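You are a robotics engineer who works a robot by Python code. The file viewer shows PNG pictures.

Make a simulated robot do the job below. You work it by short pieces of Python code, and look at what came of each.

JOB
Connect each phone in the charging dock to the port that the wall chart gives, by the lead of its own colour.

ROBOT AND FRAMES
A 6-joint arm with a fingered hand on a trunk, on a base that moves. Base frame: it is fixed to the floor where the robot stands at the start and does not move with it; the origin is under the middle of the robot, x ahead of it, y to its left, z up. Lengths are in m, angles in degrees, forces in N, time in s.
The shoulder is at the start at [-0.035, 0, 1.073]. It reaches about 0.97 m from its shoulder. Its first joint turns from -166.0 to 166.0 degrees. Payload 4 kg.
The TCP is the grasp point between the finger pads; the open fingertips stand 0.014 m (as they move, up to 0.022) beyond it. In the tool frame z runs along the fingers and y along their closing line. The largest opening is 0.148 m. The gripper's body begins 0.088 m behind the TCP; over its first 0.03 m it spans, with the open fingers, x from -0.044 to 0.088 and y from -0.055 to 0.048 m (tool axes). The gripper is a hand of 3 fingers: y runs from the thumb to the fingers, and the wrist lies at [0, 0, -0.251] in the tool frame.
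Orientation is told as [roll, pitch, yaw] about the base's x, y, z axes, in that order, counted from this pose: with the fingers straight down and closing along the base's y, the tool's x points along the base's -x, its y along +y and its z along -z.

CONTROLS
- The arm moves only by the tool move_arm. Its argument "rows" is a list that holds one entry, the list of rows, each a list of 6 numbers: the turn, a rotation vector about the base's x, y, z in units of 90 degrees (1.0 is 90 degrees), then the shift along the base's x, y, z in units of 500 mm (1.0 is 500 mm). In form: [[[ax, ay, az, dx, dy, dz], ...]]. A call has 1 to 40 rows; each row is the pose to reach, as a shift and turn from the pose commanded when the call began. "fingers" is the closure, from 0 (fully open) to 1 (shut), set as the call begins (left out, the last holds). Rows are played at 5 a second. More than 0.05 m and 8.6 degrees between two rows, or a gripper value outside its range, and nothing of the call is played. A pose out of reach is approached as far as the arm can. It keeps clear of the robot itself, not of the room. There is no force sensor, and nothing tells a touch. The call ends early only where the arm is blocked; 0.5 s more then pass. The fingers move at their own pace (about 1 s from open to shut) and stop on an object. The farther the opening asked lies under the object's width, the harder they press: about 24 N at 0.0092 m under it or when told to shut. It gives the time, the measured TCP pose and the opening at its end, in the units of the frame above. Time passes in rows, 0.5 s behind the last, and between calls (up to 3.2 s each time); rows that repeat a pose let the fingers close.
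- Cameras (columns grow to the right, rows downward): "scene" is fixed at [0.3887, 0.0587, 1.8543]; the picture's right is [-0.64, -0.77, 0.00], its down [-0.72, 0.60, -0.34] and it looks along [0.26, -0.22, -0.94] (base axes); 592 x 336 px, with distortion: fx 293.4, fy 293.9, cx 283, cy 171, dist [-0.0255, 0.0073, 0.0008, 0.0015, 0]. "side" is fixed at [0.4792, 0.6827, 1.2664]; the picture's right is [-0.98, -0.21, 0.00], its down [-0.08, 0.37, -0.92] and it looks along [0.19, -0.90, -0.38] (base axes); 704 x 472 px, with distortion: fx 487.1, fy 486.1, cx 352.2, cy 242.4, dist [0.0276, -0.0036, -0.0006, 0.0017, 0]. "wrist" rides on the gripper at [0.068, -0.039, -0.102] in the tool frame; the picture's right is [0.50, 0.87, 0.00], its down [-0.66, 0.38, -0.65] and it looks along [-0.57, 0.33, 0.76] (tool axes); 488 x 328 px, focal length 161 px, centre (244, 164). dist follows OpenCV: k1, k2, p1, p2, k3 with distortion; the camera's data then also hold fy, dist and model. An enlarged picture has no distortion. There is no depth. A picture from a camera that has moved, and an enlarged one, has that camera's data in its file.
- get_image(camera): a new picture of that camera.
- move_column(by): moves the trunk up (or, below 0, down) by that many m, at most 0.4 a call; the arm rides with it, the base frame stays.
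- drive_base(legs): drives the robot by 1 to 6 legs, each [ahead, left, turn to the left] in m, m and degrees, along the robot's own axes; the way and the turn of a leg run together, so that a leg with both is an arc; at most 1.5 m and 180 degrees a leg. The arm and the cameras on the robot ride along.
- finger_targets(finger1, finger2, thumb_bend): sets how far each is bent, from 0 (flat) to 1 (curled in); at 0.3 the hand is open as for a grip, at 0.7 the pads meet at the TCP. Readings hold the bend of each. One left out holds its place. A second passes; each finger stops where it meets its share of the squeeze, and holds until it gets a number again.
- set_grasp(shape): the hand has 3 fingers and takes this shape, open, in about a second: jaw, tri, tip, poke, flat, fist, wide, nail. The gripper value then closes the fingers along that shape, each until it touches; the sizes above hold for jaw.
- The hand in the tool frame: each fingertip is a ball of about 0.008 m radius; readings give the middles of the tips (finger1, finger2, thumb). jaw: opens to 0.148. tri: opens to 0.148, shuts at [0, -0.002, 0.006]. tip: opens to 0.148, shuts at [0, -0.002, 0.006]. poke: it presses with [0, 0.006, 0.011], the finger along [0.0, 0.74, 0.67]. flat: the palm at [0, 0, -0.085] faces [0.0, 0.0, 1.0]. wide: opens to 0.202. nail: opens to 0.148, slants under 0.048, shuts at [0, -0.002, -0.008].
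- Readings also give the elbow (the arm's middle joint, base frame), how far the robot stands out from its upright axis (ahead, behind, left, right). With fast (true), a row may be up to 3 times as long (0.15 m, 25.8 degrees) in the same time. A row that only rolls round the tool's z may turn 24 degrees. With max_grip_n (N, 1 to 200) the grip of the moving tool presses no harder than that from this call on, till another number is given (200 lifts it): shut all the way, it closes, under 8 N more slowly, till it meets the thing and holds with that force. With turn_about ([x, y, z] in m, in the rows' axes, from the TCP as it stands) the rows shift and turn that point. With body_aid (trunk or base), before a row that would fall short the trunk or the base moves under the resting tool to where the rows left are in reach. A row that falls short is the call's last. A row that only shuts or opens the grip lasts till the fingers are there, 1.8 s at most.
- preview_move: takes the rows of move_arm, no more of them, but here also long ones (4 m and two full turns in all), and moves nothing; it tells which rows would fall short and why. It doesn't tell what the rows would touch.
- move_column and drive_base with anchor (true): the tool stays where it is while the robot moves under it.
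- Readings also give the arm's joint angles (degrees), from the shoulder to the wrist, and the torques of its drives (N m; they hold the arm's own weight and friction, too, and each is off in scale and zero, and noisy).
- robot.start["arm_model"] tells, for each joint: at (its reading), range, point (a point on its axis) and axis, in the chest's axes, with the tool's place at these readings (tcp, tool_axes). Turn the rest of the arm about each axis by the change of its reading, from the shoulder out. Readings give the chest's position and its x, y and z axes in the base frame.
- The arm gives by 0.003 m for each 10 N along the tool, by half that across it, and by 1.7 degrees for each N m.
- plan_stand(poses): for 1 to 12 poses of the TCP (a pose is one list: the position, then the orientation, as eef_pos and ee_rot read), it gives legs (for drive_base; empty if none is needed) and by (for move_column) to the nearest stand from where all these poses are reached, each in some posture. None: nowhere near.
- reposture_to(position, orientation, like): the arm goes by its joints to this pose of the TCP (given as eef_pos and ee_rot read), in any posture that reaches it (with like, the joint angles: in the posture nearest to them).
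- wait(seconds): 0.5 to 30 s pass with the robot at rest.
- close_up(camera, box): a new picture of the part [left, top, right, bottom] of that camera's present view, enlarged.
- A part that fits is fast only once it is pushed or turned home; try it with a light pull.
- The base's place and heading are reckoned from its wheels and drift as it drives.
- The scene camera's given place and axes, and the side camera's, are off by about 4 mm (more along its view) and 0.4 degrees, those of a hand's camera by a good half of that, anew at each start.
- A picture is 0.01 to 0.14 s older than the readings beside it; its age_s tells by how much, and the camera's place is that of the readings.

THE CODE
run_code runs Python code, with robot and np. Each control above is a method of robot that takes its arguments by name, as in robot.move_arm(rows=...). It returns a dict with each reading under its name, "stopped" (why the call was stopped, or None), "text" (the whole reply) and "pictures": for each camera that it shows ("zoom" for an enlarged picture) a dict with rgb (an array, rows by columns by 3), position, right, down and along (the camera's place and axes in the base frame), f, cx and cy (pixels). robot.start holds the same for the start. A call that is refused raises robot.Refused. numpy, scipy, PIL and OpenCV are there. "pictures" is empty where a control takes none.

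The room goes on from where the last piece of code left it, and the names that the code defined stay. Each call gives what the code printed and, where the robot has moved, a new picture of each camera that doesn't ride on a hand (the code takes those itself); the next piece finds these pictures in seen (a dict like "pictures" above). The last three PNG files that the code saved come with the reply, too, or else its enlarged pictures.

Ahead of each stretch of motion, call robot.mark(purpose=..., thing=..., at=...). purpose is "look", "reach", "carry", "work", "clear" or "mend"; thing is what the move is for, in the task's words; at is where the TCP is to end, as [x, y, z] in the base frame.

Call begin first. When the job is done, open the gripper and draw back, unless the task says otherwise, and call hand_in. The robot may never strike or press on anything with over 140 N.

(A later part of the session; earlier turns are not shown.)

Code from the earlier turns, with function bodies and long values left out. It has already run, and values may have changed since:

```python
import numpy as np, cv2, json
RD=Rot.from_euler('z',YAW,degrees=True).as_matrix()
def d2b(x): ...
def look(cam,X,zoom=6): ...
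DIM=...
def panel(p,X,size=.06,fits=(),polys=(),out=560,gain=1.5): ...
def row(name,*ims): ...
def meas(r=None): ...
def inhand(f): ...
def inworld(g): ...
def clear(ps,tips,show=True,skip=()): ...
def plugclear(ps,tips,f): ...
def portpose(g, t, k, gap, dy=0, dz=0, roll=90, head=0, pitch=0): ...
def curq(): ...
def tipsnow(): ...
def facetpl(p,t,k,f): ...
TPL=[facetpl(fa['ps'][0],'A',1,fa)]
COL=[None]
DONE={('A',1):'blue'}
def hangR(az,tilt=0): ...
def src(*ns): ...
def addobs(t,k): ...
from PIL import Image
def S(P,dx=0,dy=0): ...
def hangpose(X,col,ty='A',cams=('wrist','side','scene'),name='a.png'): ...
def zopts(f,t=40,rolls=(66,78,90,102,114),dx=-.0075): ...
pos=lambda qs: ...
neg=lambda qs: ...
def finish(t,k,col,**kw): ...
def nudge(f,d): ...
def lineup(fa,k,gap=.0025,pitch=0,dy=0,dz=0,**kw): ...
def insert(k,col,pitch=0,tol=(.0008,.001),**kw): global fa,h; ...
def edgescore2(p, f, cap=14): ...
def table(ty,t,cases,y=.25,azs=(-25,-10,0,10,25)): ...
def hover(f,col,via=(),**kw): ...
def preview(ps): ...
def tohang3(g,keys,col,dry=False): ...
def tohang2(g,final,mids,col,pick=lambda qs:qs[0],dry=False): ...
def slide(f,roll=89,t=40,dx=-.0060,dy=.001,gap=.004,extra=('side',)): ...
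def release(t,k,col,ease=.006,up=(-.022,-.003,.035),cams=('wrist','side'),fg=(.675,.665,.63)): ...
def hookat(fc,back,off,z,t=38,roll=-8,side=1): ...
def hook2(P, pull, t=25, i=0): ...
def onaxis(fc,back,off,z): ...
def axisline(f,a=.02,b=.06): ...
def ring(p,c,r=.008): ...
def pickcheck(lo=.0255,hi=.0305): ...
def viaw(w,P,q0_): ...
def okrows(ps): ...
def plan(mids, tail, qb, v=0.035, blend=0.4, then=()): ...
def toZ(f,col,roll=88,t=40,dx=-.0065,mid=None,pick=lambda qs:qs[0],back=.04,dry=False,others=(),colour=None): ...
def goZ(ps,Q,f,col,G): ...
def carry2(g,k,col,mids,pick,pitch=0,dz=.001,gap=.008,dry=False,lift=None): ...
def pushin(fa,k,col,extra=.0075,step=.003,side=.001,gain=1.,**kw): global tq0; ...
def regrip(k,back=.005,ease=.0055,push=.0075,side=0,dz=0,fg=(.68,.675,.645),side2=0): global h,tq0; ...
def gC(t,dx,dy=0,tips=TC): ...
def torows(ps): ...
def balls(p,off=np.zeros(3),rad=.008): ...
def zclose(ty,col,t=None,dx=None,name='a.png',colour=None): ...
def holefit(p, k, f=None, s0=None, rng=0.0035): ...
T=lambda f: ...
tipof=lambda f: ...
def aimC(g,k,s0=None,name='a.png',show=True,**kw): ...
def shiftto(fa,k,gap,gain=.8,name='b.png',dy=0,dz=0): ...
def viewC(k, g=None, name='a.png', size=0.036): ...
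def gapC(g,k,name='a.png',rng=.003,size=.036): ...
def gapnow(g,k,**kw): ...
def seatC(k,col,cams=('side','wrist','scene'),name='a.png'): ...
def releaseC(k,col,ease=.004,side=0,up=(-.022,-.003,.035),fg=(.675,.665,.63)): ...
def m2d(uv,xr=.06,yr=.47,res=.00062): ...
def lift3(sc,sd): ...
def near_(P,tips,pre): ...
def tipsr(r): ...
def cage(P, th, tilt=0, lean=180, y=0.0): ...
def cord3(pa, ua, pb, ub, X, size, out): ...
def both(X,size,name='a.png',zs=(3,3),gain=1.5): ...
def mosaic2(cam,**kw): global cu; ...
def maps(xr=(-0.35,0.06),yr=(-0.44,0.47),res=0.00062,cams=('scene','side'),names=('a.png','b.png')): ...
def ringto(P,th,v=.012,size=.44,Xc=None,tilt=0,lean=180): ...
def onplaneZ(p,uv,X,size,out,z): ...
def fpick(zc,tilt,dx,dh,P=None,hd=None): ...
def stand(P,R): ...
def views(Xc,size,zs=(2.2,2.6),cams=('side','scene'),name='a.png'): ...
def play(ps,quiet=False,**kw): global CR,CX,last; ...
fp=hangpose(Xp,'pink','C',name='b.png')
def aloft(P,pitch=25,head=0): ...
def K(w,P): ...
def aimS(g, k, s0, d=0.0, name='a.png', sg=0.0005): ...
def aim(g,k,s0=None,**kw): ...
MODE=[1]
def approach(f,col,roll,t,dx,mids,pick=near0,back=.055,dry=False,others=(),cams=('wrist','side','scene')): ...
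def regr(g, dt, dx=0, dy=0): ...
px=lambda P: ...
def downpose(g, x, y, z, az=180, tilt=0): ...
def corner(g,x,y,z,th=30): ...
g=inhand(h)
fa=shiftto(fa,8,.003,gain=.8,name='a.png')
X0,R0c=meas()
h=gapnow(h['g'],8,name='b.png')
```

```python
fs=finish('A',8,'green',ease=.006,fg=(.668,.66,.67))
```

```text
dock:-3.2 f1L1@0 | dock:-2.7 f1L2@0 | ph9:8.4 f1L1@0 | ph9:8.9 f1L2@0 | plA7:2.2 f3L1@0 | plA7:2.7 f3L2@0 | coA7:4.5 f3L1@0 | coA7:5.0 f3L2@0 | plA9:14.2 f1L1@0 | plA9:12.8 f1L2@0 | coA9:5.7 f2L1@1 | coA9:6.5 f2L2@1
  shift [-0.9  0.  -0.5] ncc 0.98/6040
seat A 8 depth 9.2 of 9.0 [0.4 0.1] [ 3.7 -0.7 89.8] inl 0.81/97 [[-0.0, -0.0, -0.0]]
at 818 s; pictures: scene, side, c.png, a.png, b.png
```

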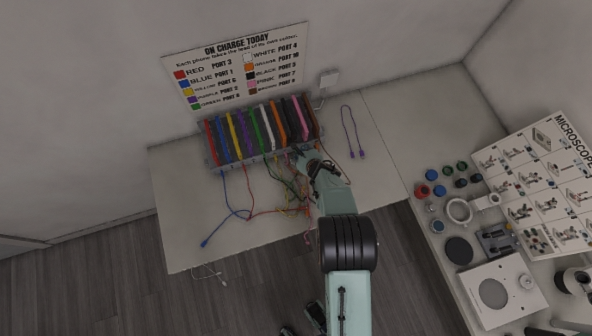

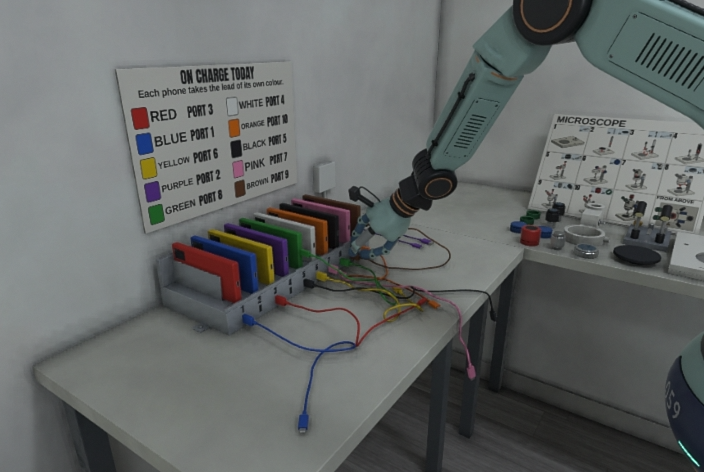

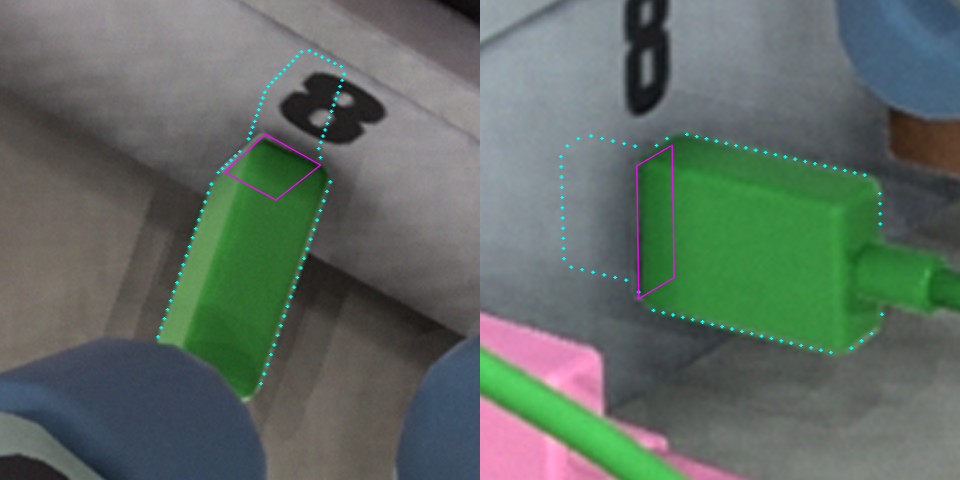

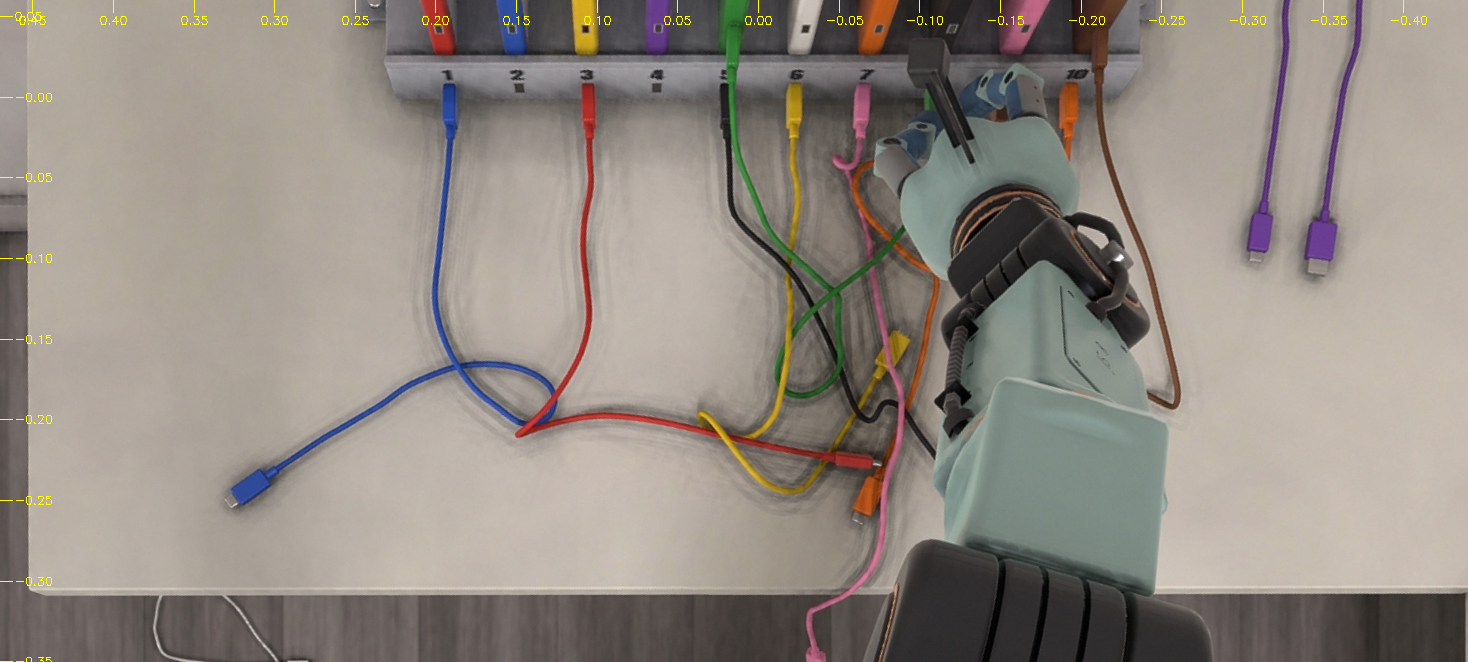

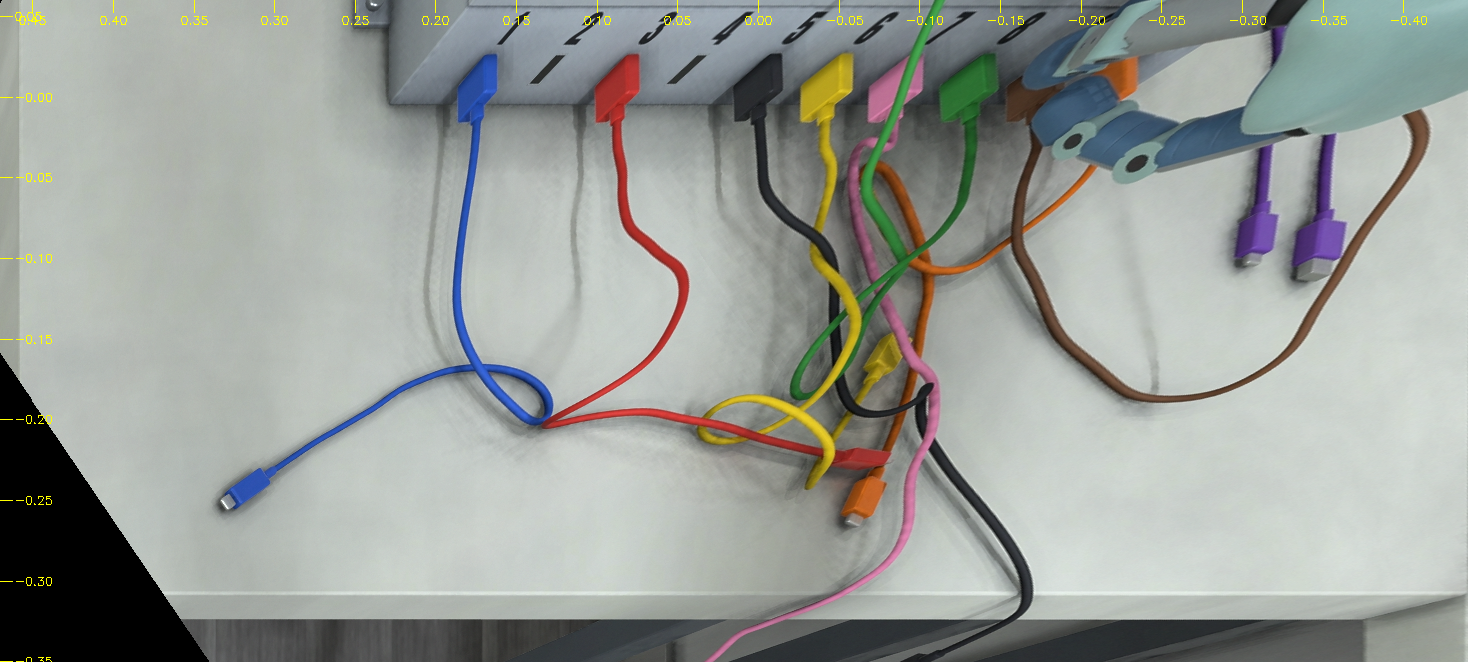

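```python
fp=hangpose(fp['X'],'pink','C',cams=('side','scene'),name='a.png');zopts(fp,34,(66,78,90,102,114),dx=-.0067)
Xb=d2b([-.322,-.175,-.06]);row('b.png',panel(look('side',Xb,6),Xb,.12,out=600,gain=2.2))
```

```text
pos mm [-340.   -46.6 -100.6] head,pitch,roll [-147.4  -76.2   62.8] sd [0.89 0.58 0.97 2.39 0.81 0.56] inl 0.91/95
[[0.6, -0.5, 0.2]] axes [[-0.2, -0.13, -0.97], [-0.48, -0.85, 0.21]]
0 66 (37.7, 'f3L0', 'table') [[54, 67, 126, 123, 54, 74], [54, 67, 126, -57, -54, -106]] wrist [-0.49 -0.14  0.1 ]
0 78 (30.8, 'f3L0', 'table') [[56, 67, 119, 103, 49, 83], [56, 67, 119, -77, -49, -97]] wrist [-0.46 -0.17  0.1 ]
0 90 (22.4, 'f3L0', 'table') [[57, 67, 111, 83, 49, 95], [57, 67, 111, -97, -49, -85]] wrist [-0.43 -0.2   0.09]
0 102 (12.1, 'f3L0', 'table') [[56, 69, 102, 65, 52, 105], [56, 69, 102, -115, -52, -75]] wrist [-0.39 -0.22  0.09]
at 818 s; pictures: a.png, b.png
```

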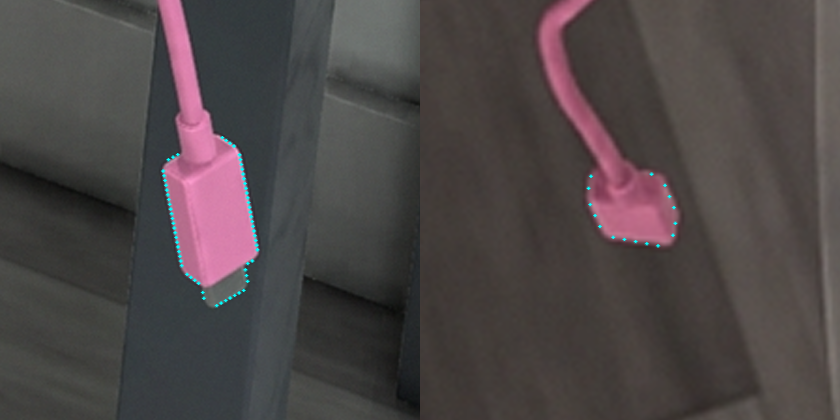

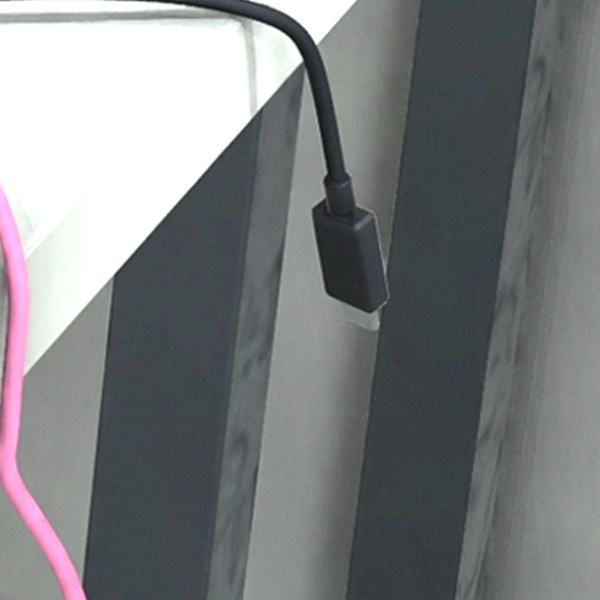

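```python
print(curq().round(),S(portpose(dict(g,ty='C',d=DIM['C']),'C',9,.008)))
fb=dict(X=d2b([-.328,-.177,-.055]),R=hangR(180),ty='C',d=DIM['C'])
mids=[(.05,(-.09,-.115,.13)),(.55,(-.30,-.10,.10)),(.9,(-.375,-.085,-.01))]
approach(fp,'pink',86,34,-.0067,mids,pick=pos,back=.04,dry=True,others=(fb,))
```

```text
[ 38.  53.  90. -59. -17. 138.] [[41, 51, 85, 86, 16, -9]]
rows 24 variant 0 7.8 from [-59. -17. 138.] to [83. 48. 93.] twist (143, 149) q3 120.0
plug (np.float64(0.018), 'nail2', 23) [(np.float64(0.0371), 'f3L0', 22)]
table:14.0 f3L1@19 | table:14.5 f3L2@19 | coA9:29.8 f2L1@0 | plA8:27.4 nail2@0 | coA8:26.3 nail2@0
at 818 s; pictures: scene, side
```

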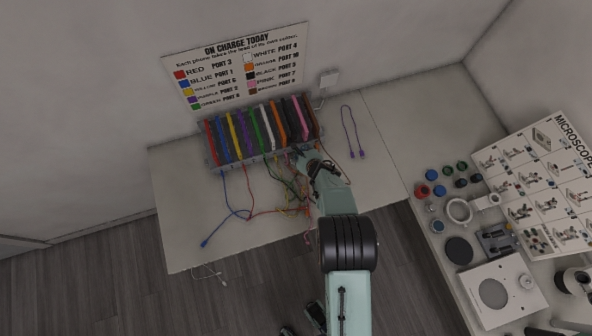

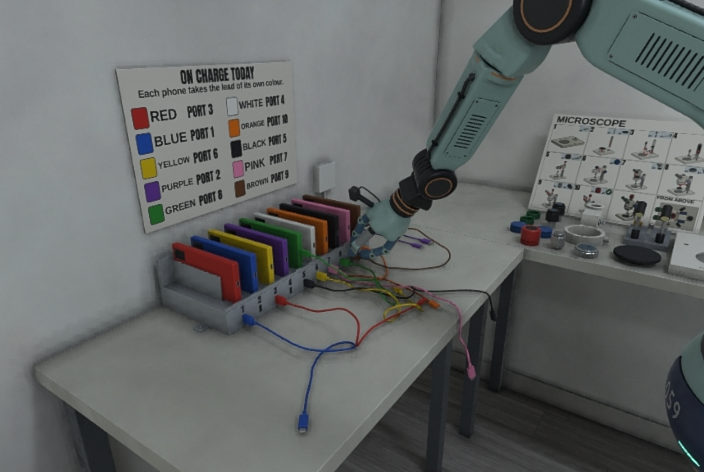

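```python
mids=[(.05,(-.09,-.115,.13)),(.55,(-.32,-.10,.10)),(.9,(-.39,-.09,-.005))]
COL[0]='pink';f=toZ(fp,'pink',86,34,-.0067,mid=mids,pick=pos,colour=True)
```

```text
rows 24 variant 0 7.8 from [-59. -17. 138.] to [83. 48. 93.] twist (143, 150) q3 122.0
plug (np.float64(0.018), 'nail2', 23) (np.float64(0.2644), 'palm', 0) at grasp (25.6, 'f3L0', 'table') []
table:22.4 f3L0@23 | table:27.6 f3L2@22 | dock:29.9 nail1@0 | coA9:28.8 f2L1@0 | coA9:29.3 f2L2@0 | plA8:26.3 nail2@0 | coA8:25.3 nail2@0
t 824.4  D [-364.6  -66.2  -59.4] read-cmd [-1.8 -0.8  1.5] bend [0.69, 0.7, 0.59] tips [[7.7, 5.2, 4.7], [-7.1, 4.6, 6.9], [0.1, -27.9, 6.5]] F [-0.7 -7.8  1.5]
 pos mm [-339.7  -49.6  -98.4] head,pitch,roll [-145.2  -77.5   63.3] sd [0.58 1.78 0.1  0.66 0.23 2.53] inl 0.68/78
  moved [-1.8  2.9 -1.4]
balls f1,f2,th in plug [[-22.6, 33.5, 22.7], [-33.5, 23.3, 20.9], [-27.5, 31.2, -10.9]] wrist dir [-0.57  0.81  0.08]
at 824 s; pictures: scene, side, a.png
```

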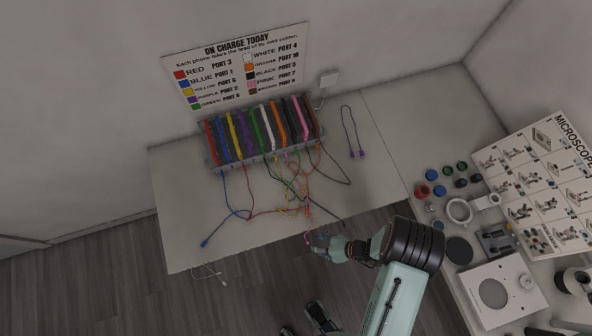

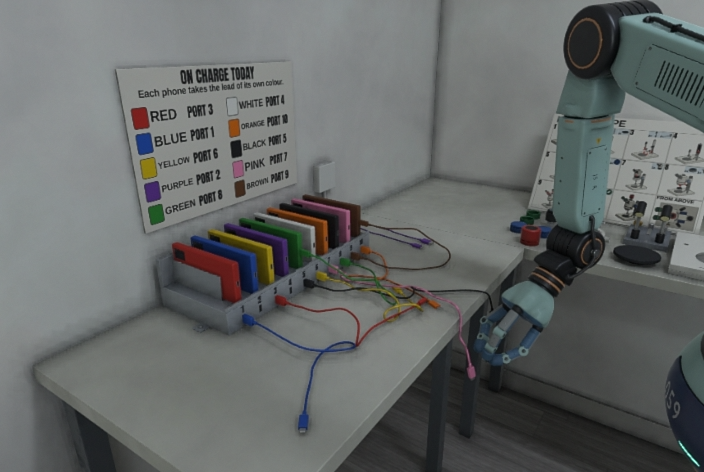

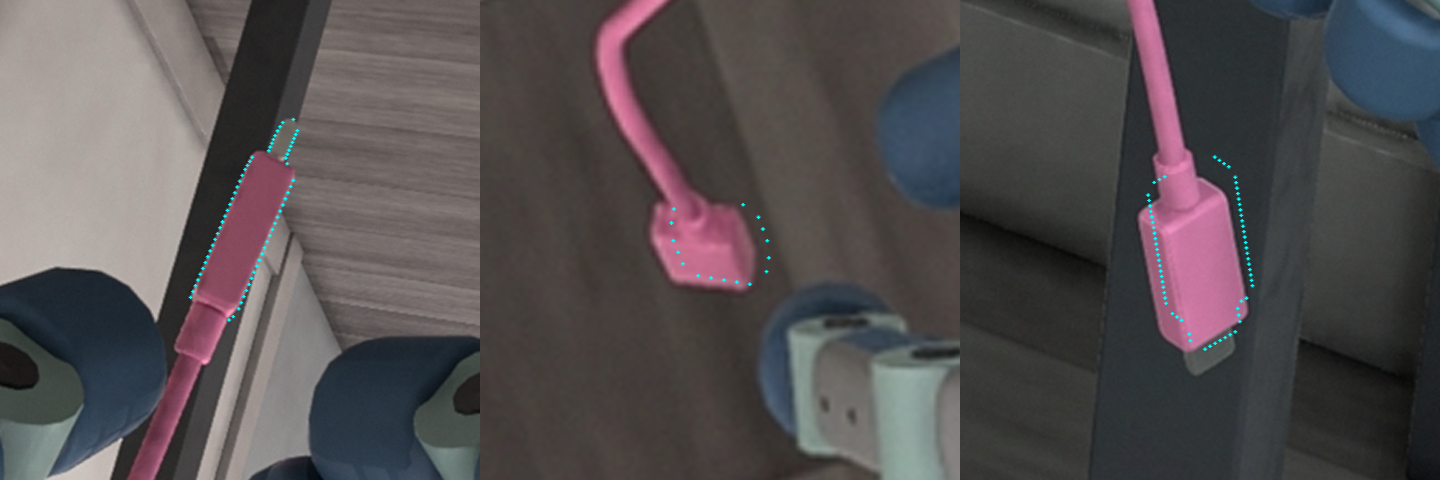

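```python
f=slide(f,88,34,-.0067,dy=-.001,extra=('side','scene'))
```

```text
(np.float64(0.0046), 'f2L2', 4)
table:18.2 f3L0@1
 pos mm [-340.8  -49.7  -99.7] head,pitch,roll [-140.3  -74.8   65.6] sd [0.17 0.93 0.13 0.5  0.24 1.45] inl 0.85/84
  moved [1.4 0.4 0.7]
balls f1,f2,th in plug [[-2.4, 3.0, 16.3], [-13.9, -6.5, 14.9], [-8.1, 0.4, -17.2]] wrist dir [-0.52  0.85  0.08]
at 826 s; pictures: scene, side, a.png
```

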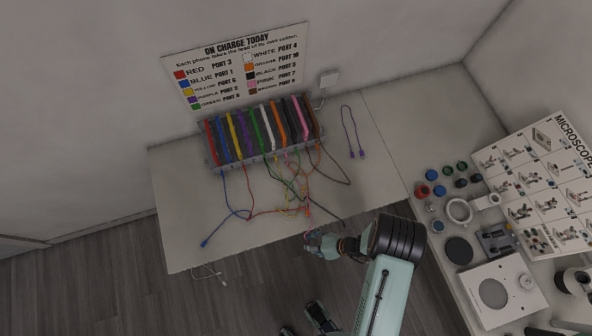

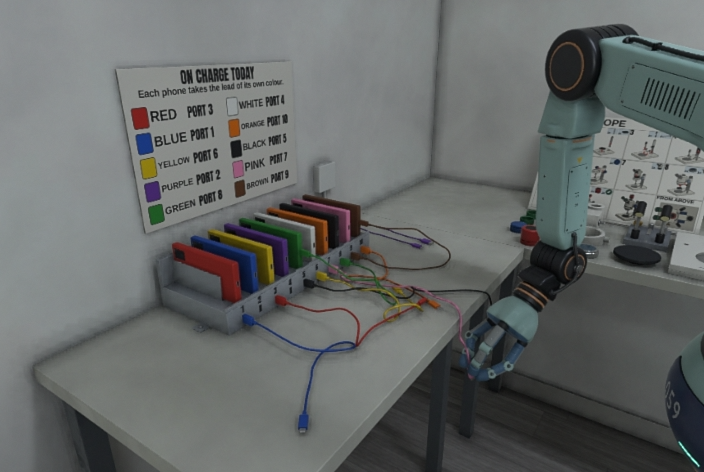

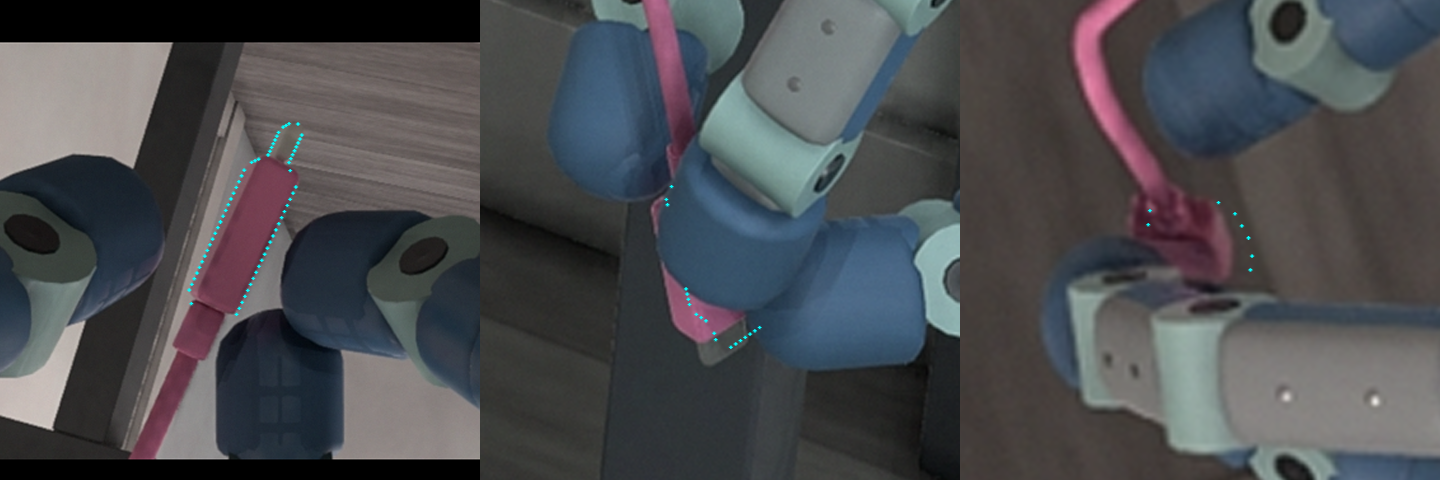

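```python
nudge(f,[.001,.0012,0]);h=zclose('C','pink',colour=True)
```

```text
t 827.4  D [-350.5  -47.1  -87.3] read-cmd [-1.   1.8 -0.4] bend [0.68, 0.69, 0.7] tips [[6.8, 8.4, 7.0], [-8.2, 8.5, 5.9], [-0.1, -9.4, 7.6]] F [-0.1 -7.7  0.4]
inl 0.80/50
balls f1,f2,th in plug [[-0.6, 5.2, 9.0], [-13.3, -2.8, 9.4], [-6.1, 0.2, -8.7]] wrist dir [-0.6   0.8  -0.01]
at 827 s; pictures: scene, side, a.png
```

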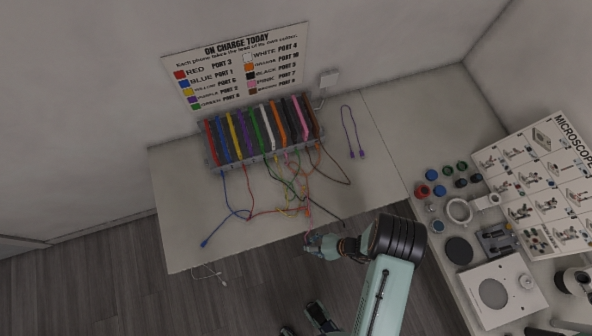

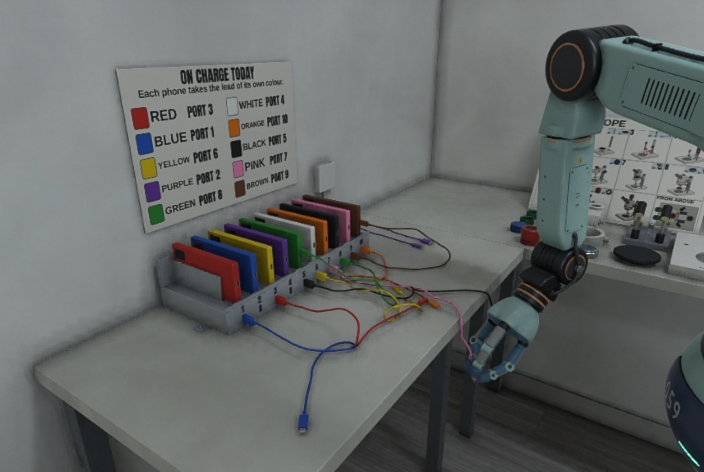

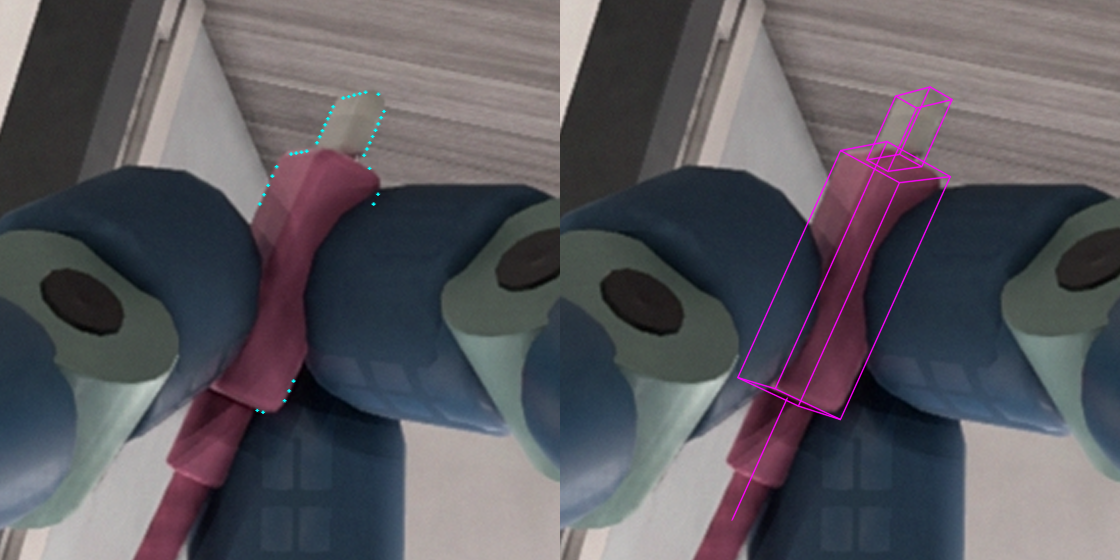

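```python
g=inhand(h);tn=tipsnow();print(curq().round(),S(portpose(g,'C',9,.008)))
for gap in (.008,0,-.0064): P=portpose(g,'C',9,gap);print(gap,end=' ');clear([P],tn)
mids=[(.05,(-.385,-.075,-.03)),(.3,(-.35,-.12,.10)),(.65,(-.21,-.24,.17)),(.92,(-.12,-.165,.14))]
ps=carry2(g,9,'pink',mids,pos,dry=True);print(plugclear(ps,tn,fb))
```

```text
[ 58.  68. 111.  83.  50.  93.] [[41, 51, 83, 69, 14, 7]]
0.008 ph9:12.3 f1L1@0 | ph9:12.8 f1L2@0 | plC10:22.0 f1L1@0 | plC10:20.4 f1L2@0 | coC10:13.8 f2L1@0 | coC10:14.3 f2L2@0
0 dock:25.7 nail3@0 | ph9:5.0 f1L1@0 | ph9:5.5 f1L2@0 | plC10:22.0 f1L1@0 | plC10:20.4 f1L2@0 | coC10:12.9 f2L1@0 | coC10:14.3 f2L2@0
-0.0064 dock:22.5 nail3@0 | ph9:-0.0 f1L1@0 | ph9:0.5 f1L2@0 | plC10:22.0 f1L1@0 | plC10:20.3 f2L2@0 | coC10:12.9 f2L1@0 | coC10:14.3 f2L2@0
rows 25 variant 0 7.8 from [83. 50. 93.] to [69. 14.  8.] twist (141, 146) q3 128.0
[[[-2, -1, -10], [-5, -8, 2]], [[-1, -2, -10], [-5, -8, 2]], [[1, -4, -9], [-4, -8, 4]], [[4, -6, -7], [-3, -8, 5]], [[6, -6, -4], [-2, -7, 7]], [[8, -6, -2], [-1, -5, 9]], [[9, -3, -1], [0, -3, 10]], [[10, -1, 0], [0, -1, 10]], [[10, 0, 0], [0, 0, 10]]]
ph9:12.3 f1L1@24 | ph9:12.8 f1L2@24 | plC10:22.6 f1L1@24 | plC10:20.7 f1L2@24 | coC10:13.8 f2L1@24 | coC10:14.3 f2L2@24
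(np.float64(0.0302), 'cam', 0)
at 827 s; pictures: scene, side
```

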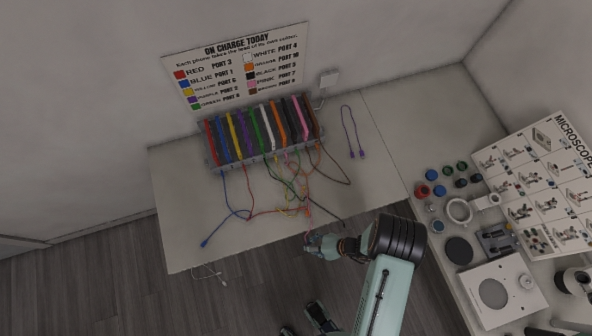

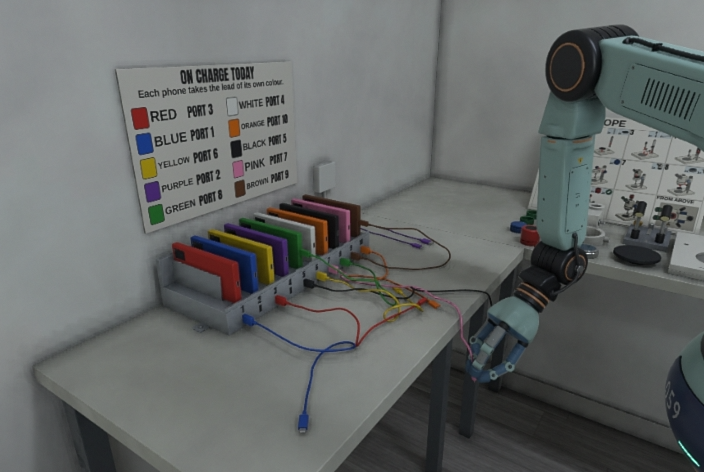

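```python
MODE[0]=0;fa=carry2(g,9,'pink',mids,pos,pitch=2)
```

```text
rows 25 variant 0 7.8 from [83. 50. 93.] to [83. 14. -6.] twist (141, 148) q3 130.0
ph9:13.1 f1L1@24 | ph9:13.6 f1L2@24 | plC10:22.3 f1L1@24 | plC10:20.6 f1L2@24 | coC10:13.8 f2L1@24 | coC10:14.3 f2L2@24
t 832.9  D [ -30.5 -147.8   91.2] read-cmd [-0.8  0.   1. ] bend [0.69, 0.69, 0.7] tips [[7.5, 7.8, 6.2], [-7.6, 6.8, 5.8], [-0.1, -10.1, 7.1]] F [ 0.8 -2.2 -1.1]
  rim [-0.3 -0.1 -0.1] 0.13 72 hole [-0.3 -0.1 -0.1] 0.31
 pos mm [ -20.3 -146.2   86.1] head,pitch,roll [ 1.2  6.2 89.9] sd [0.14 0.53 0.17 0.71 0.24 0.5 ] inl 0.77/73
  wrist-only inl 0.79, along ray -0.8, side score 3.6/1.8, side off [-0.2 -0.1 -0.1]
tip-port [-8.5   1.31  3.45]
balls f1,f2,th in plug [[-0.3, 5.0, 9.4], [-13.3, -2.7, 8.5], [-6.2, -0.2, -8.4]] wrist dir [-0.53  0.84 -0.02]
at 833 s; pictures: scene, side, a.png
```

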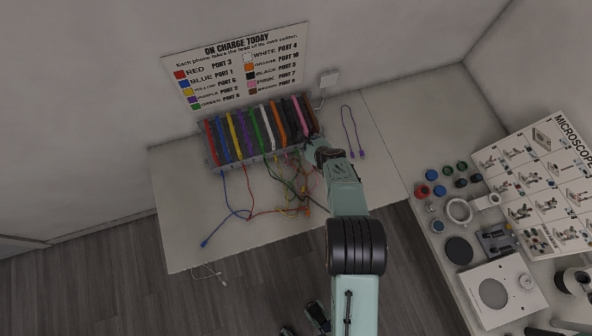

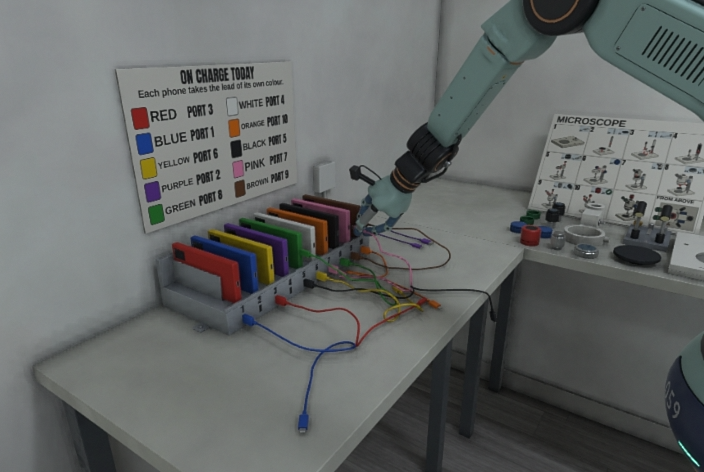

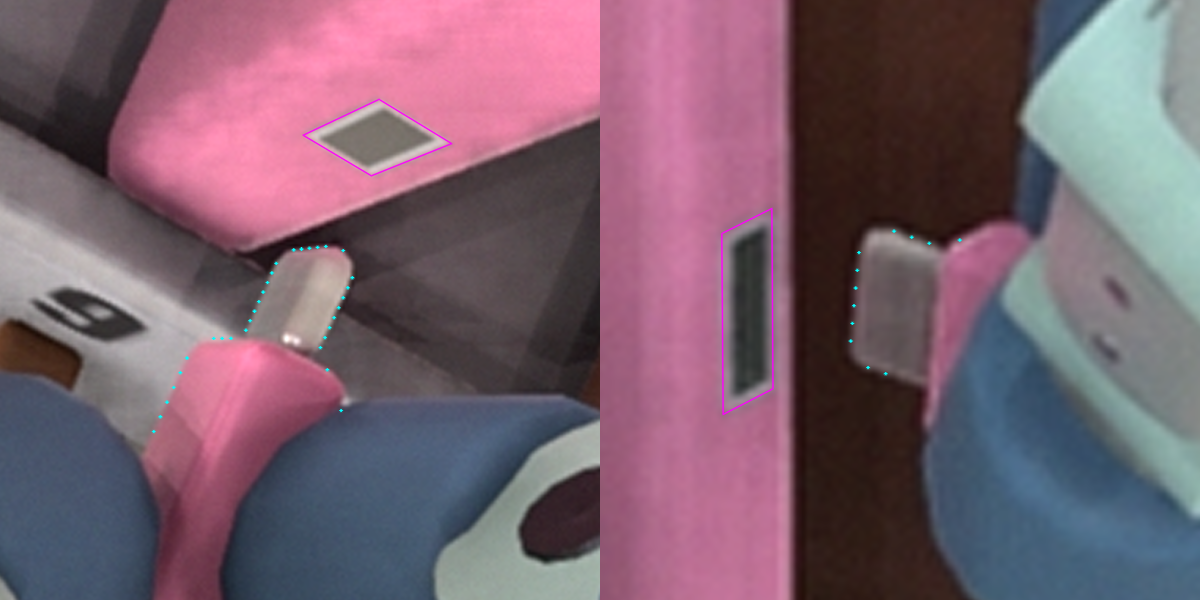

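```python
fa=lineup(fa,9,gap=.003,pitch=1.5)
```

```text
dock:27.1 nail3@4 | ph9:7.4 f1L1@4 | ph9:7.9 f1L2@4 | plC10:20.4 f1L1@4 | plC10:19.4 f1L2@4 | coC10:13.7 f2L1@4 | coC10:14.6 f2L2@4
  rim [-0.5  0.1 -0.2] 0.15 68 hole [-0.5  0.  -0.2] 0.16
 pos mm [ -15.1 -146.9   83.9] head,pitch,roll [-0.4 -0.1 90.2] sd [0.16 0.58 0.19 0.74 0.47 1.39] inl 0.74/69
  wrist-only inl 0.80, along ray -4.3, side score 3.3/2.2, side off [ 0.2  0.1 -0. ]
tip-port [-3.17  0.1  -0.7 ]
at 834 s; pictures: scene, side, a.png
```

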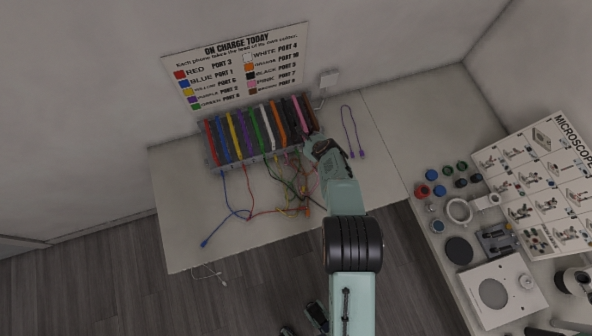

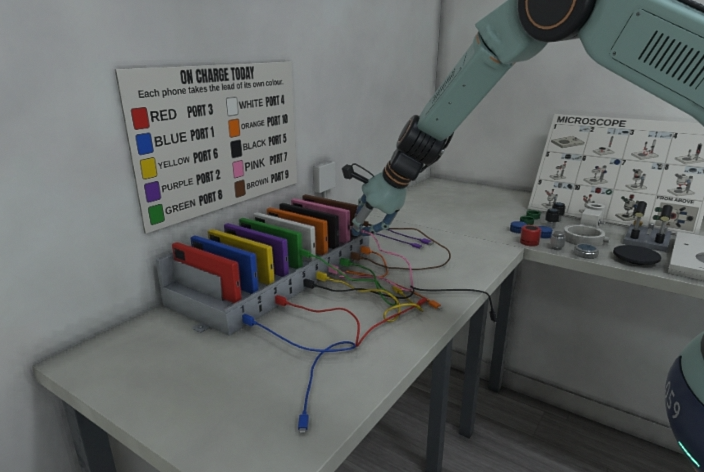

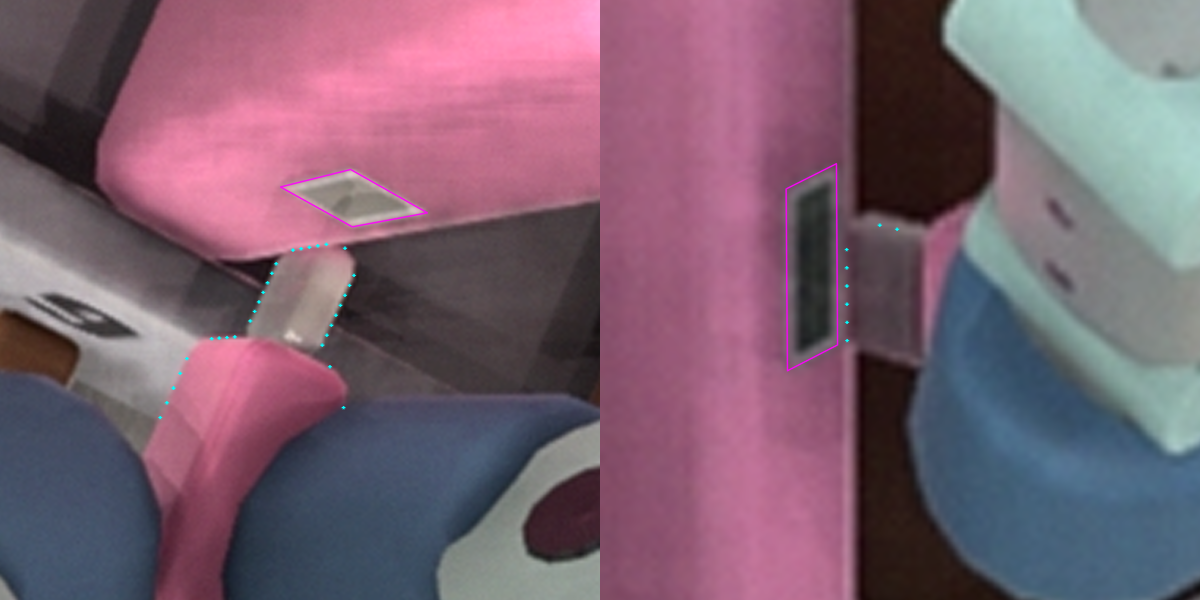

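```python
fa=aimS(inworld(fa['g']),9,fa['sh']['wrist'],-.0008)
```

```text
rim [-0.5  0.1 -0.2] 0.15 72 hole [-0.5  0.  -0.2] 0.16 inl 0.80
 pos mm [ -15.2 -146.7   84.5] head,pitch,roll [-0.3  0.5 89.7] sd [0.14 0.46 0.15 0.69 0.49 1.49] inl 0.80/50
tip-port [-3.31  0.35  0.05]
balls f1,f2,th in plug [[-0.3, 4.5, 9.6], [-13.1, -3.5, 8.8], [-6.2, -0.8, -8.2]] wrist dir [-0.55  0.83 -0.01]
at 834 s; pictures: a.png
```

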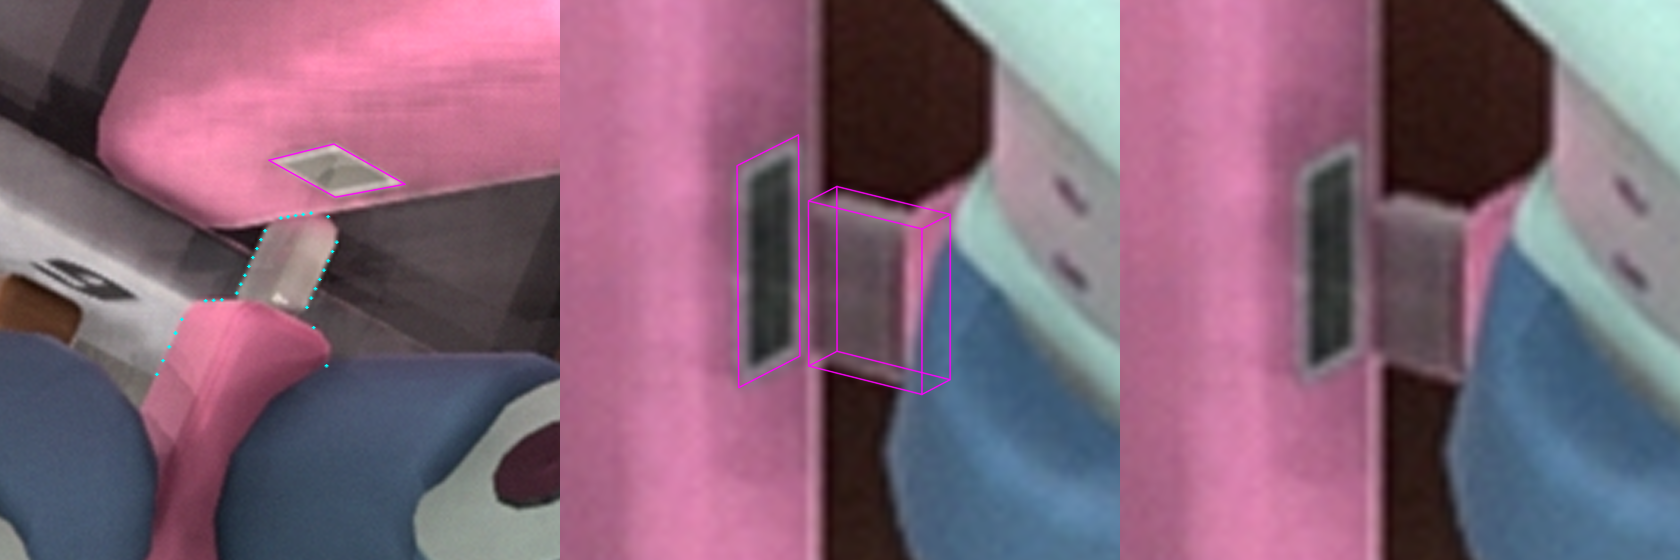

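```python
h=pushin(fa,9,'pink',extra=.0075,side=.005,gain=.65,step=.0025)
```

```text
t 836.1  D [  -7.4 -153.8   90. ] read-cmd [-5.8  0.9 -0.8] bend [0.7, 0.69, 0.69] tips [[6.1, 5.2, 6.1], [-8.3, 4.7, 7.4], [0.3, -12.6, 9.2]] F [-14.6   0.7   0.1]
  rim weak 0 7
tip-port [ 6.8 -0.3  0.4] [ 2.8  0.6 90.6] shift [-5.8  0.1 -0.2] inl 0.50/32 rim 0.00/7 best [(5.5, 6, 1.98), (6.0, 6, 1.95), (6.0, 4, 1.95)]
balls f1,f2,th in plug [[-0.2, 3.5, 10.5], [-11.5, -5.5, 9.8], [-2.4, -2.9, -7.2]] wrist dir [-0.55  0.84 -0.06]
balls f1,f2,th in plug [[-0.2, 3.5, 10.5], [-11.5, -5.5, 9.8], [-2.4, -2.9, -7.2]] wrist dir [-0.55  0.84 -0.06]
at 836 s; pictures: scene, side, a.png
```

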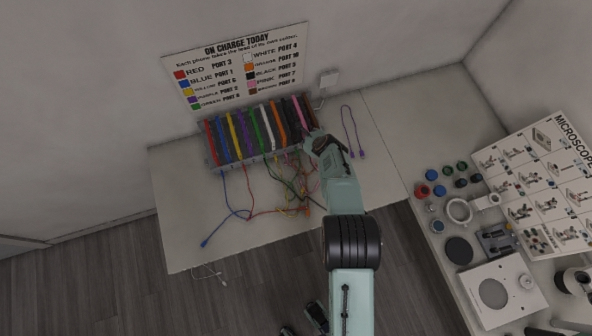

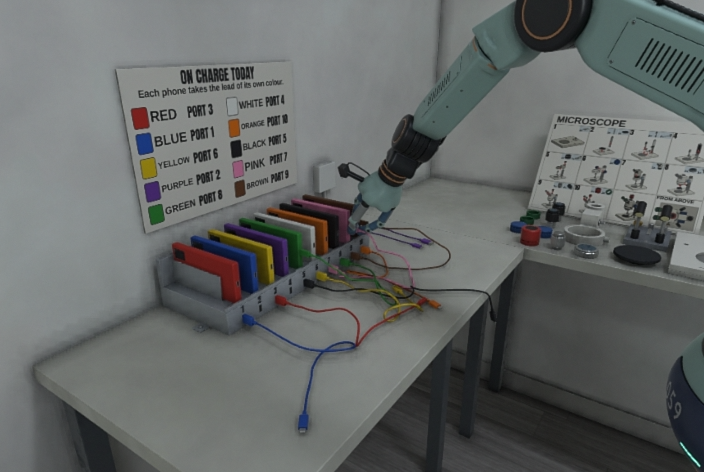

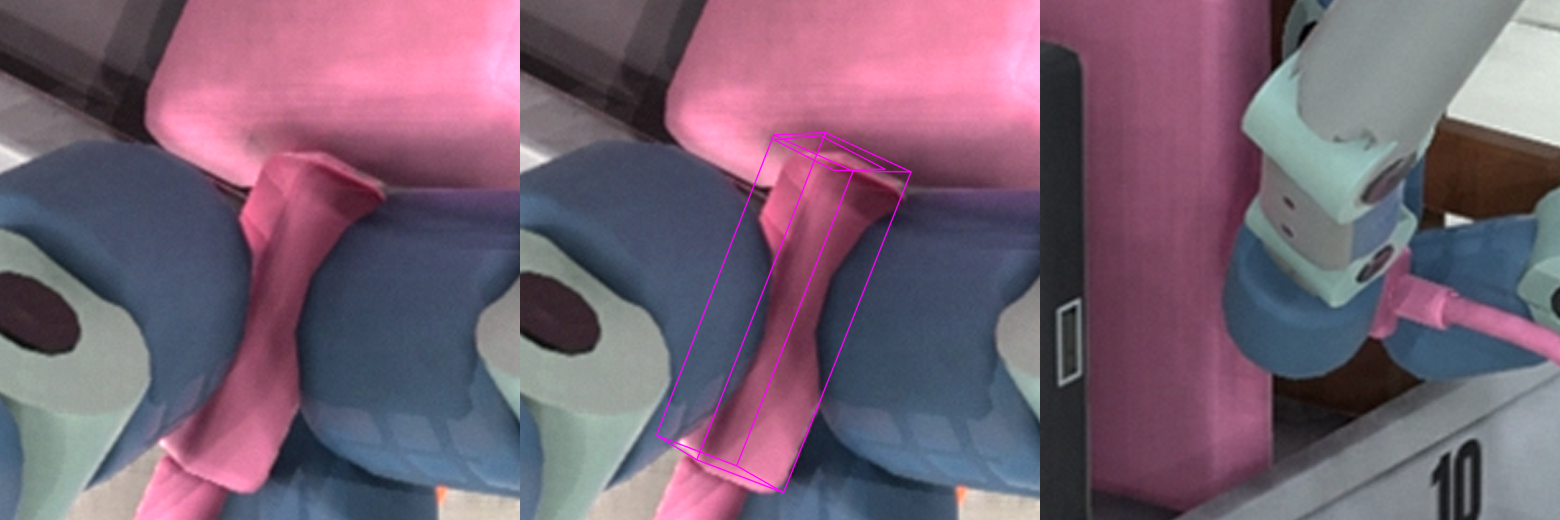

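```python
fs=releaseC(9,'pink',ease=.0055,side=.002);DONE[('C',9)]='pink';addobs('C',9);Image.open('a.png').save('c.png');maps()
```

```text
dock:23.1 nail3@0 | ph9:5.1 f1L1@0 | ph9:0.8 nail1@0 | plC10:19.1 f1L1@0 | plC10:16.3 f2L2@0 | coC10:6.0 f2L1@1 | coC10:6.5 f2L2@1
seat C 9 depth 6.3 of 6.4 [0.2 0.2] [ 0.   2.7 90.4] inl 0.85/65
at 839 s; pictures: scene, side, c.png, a.png, b.png
```

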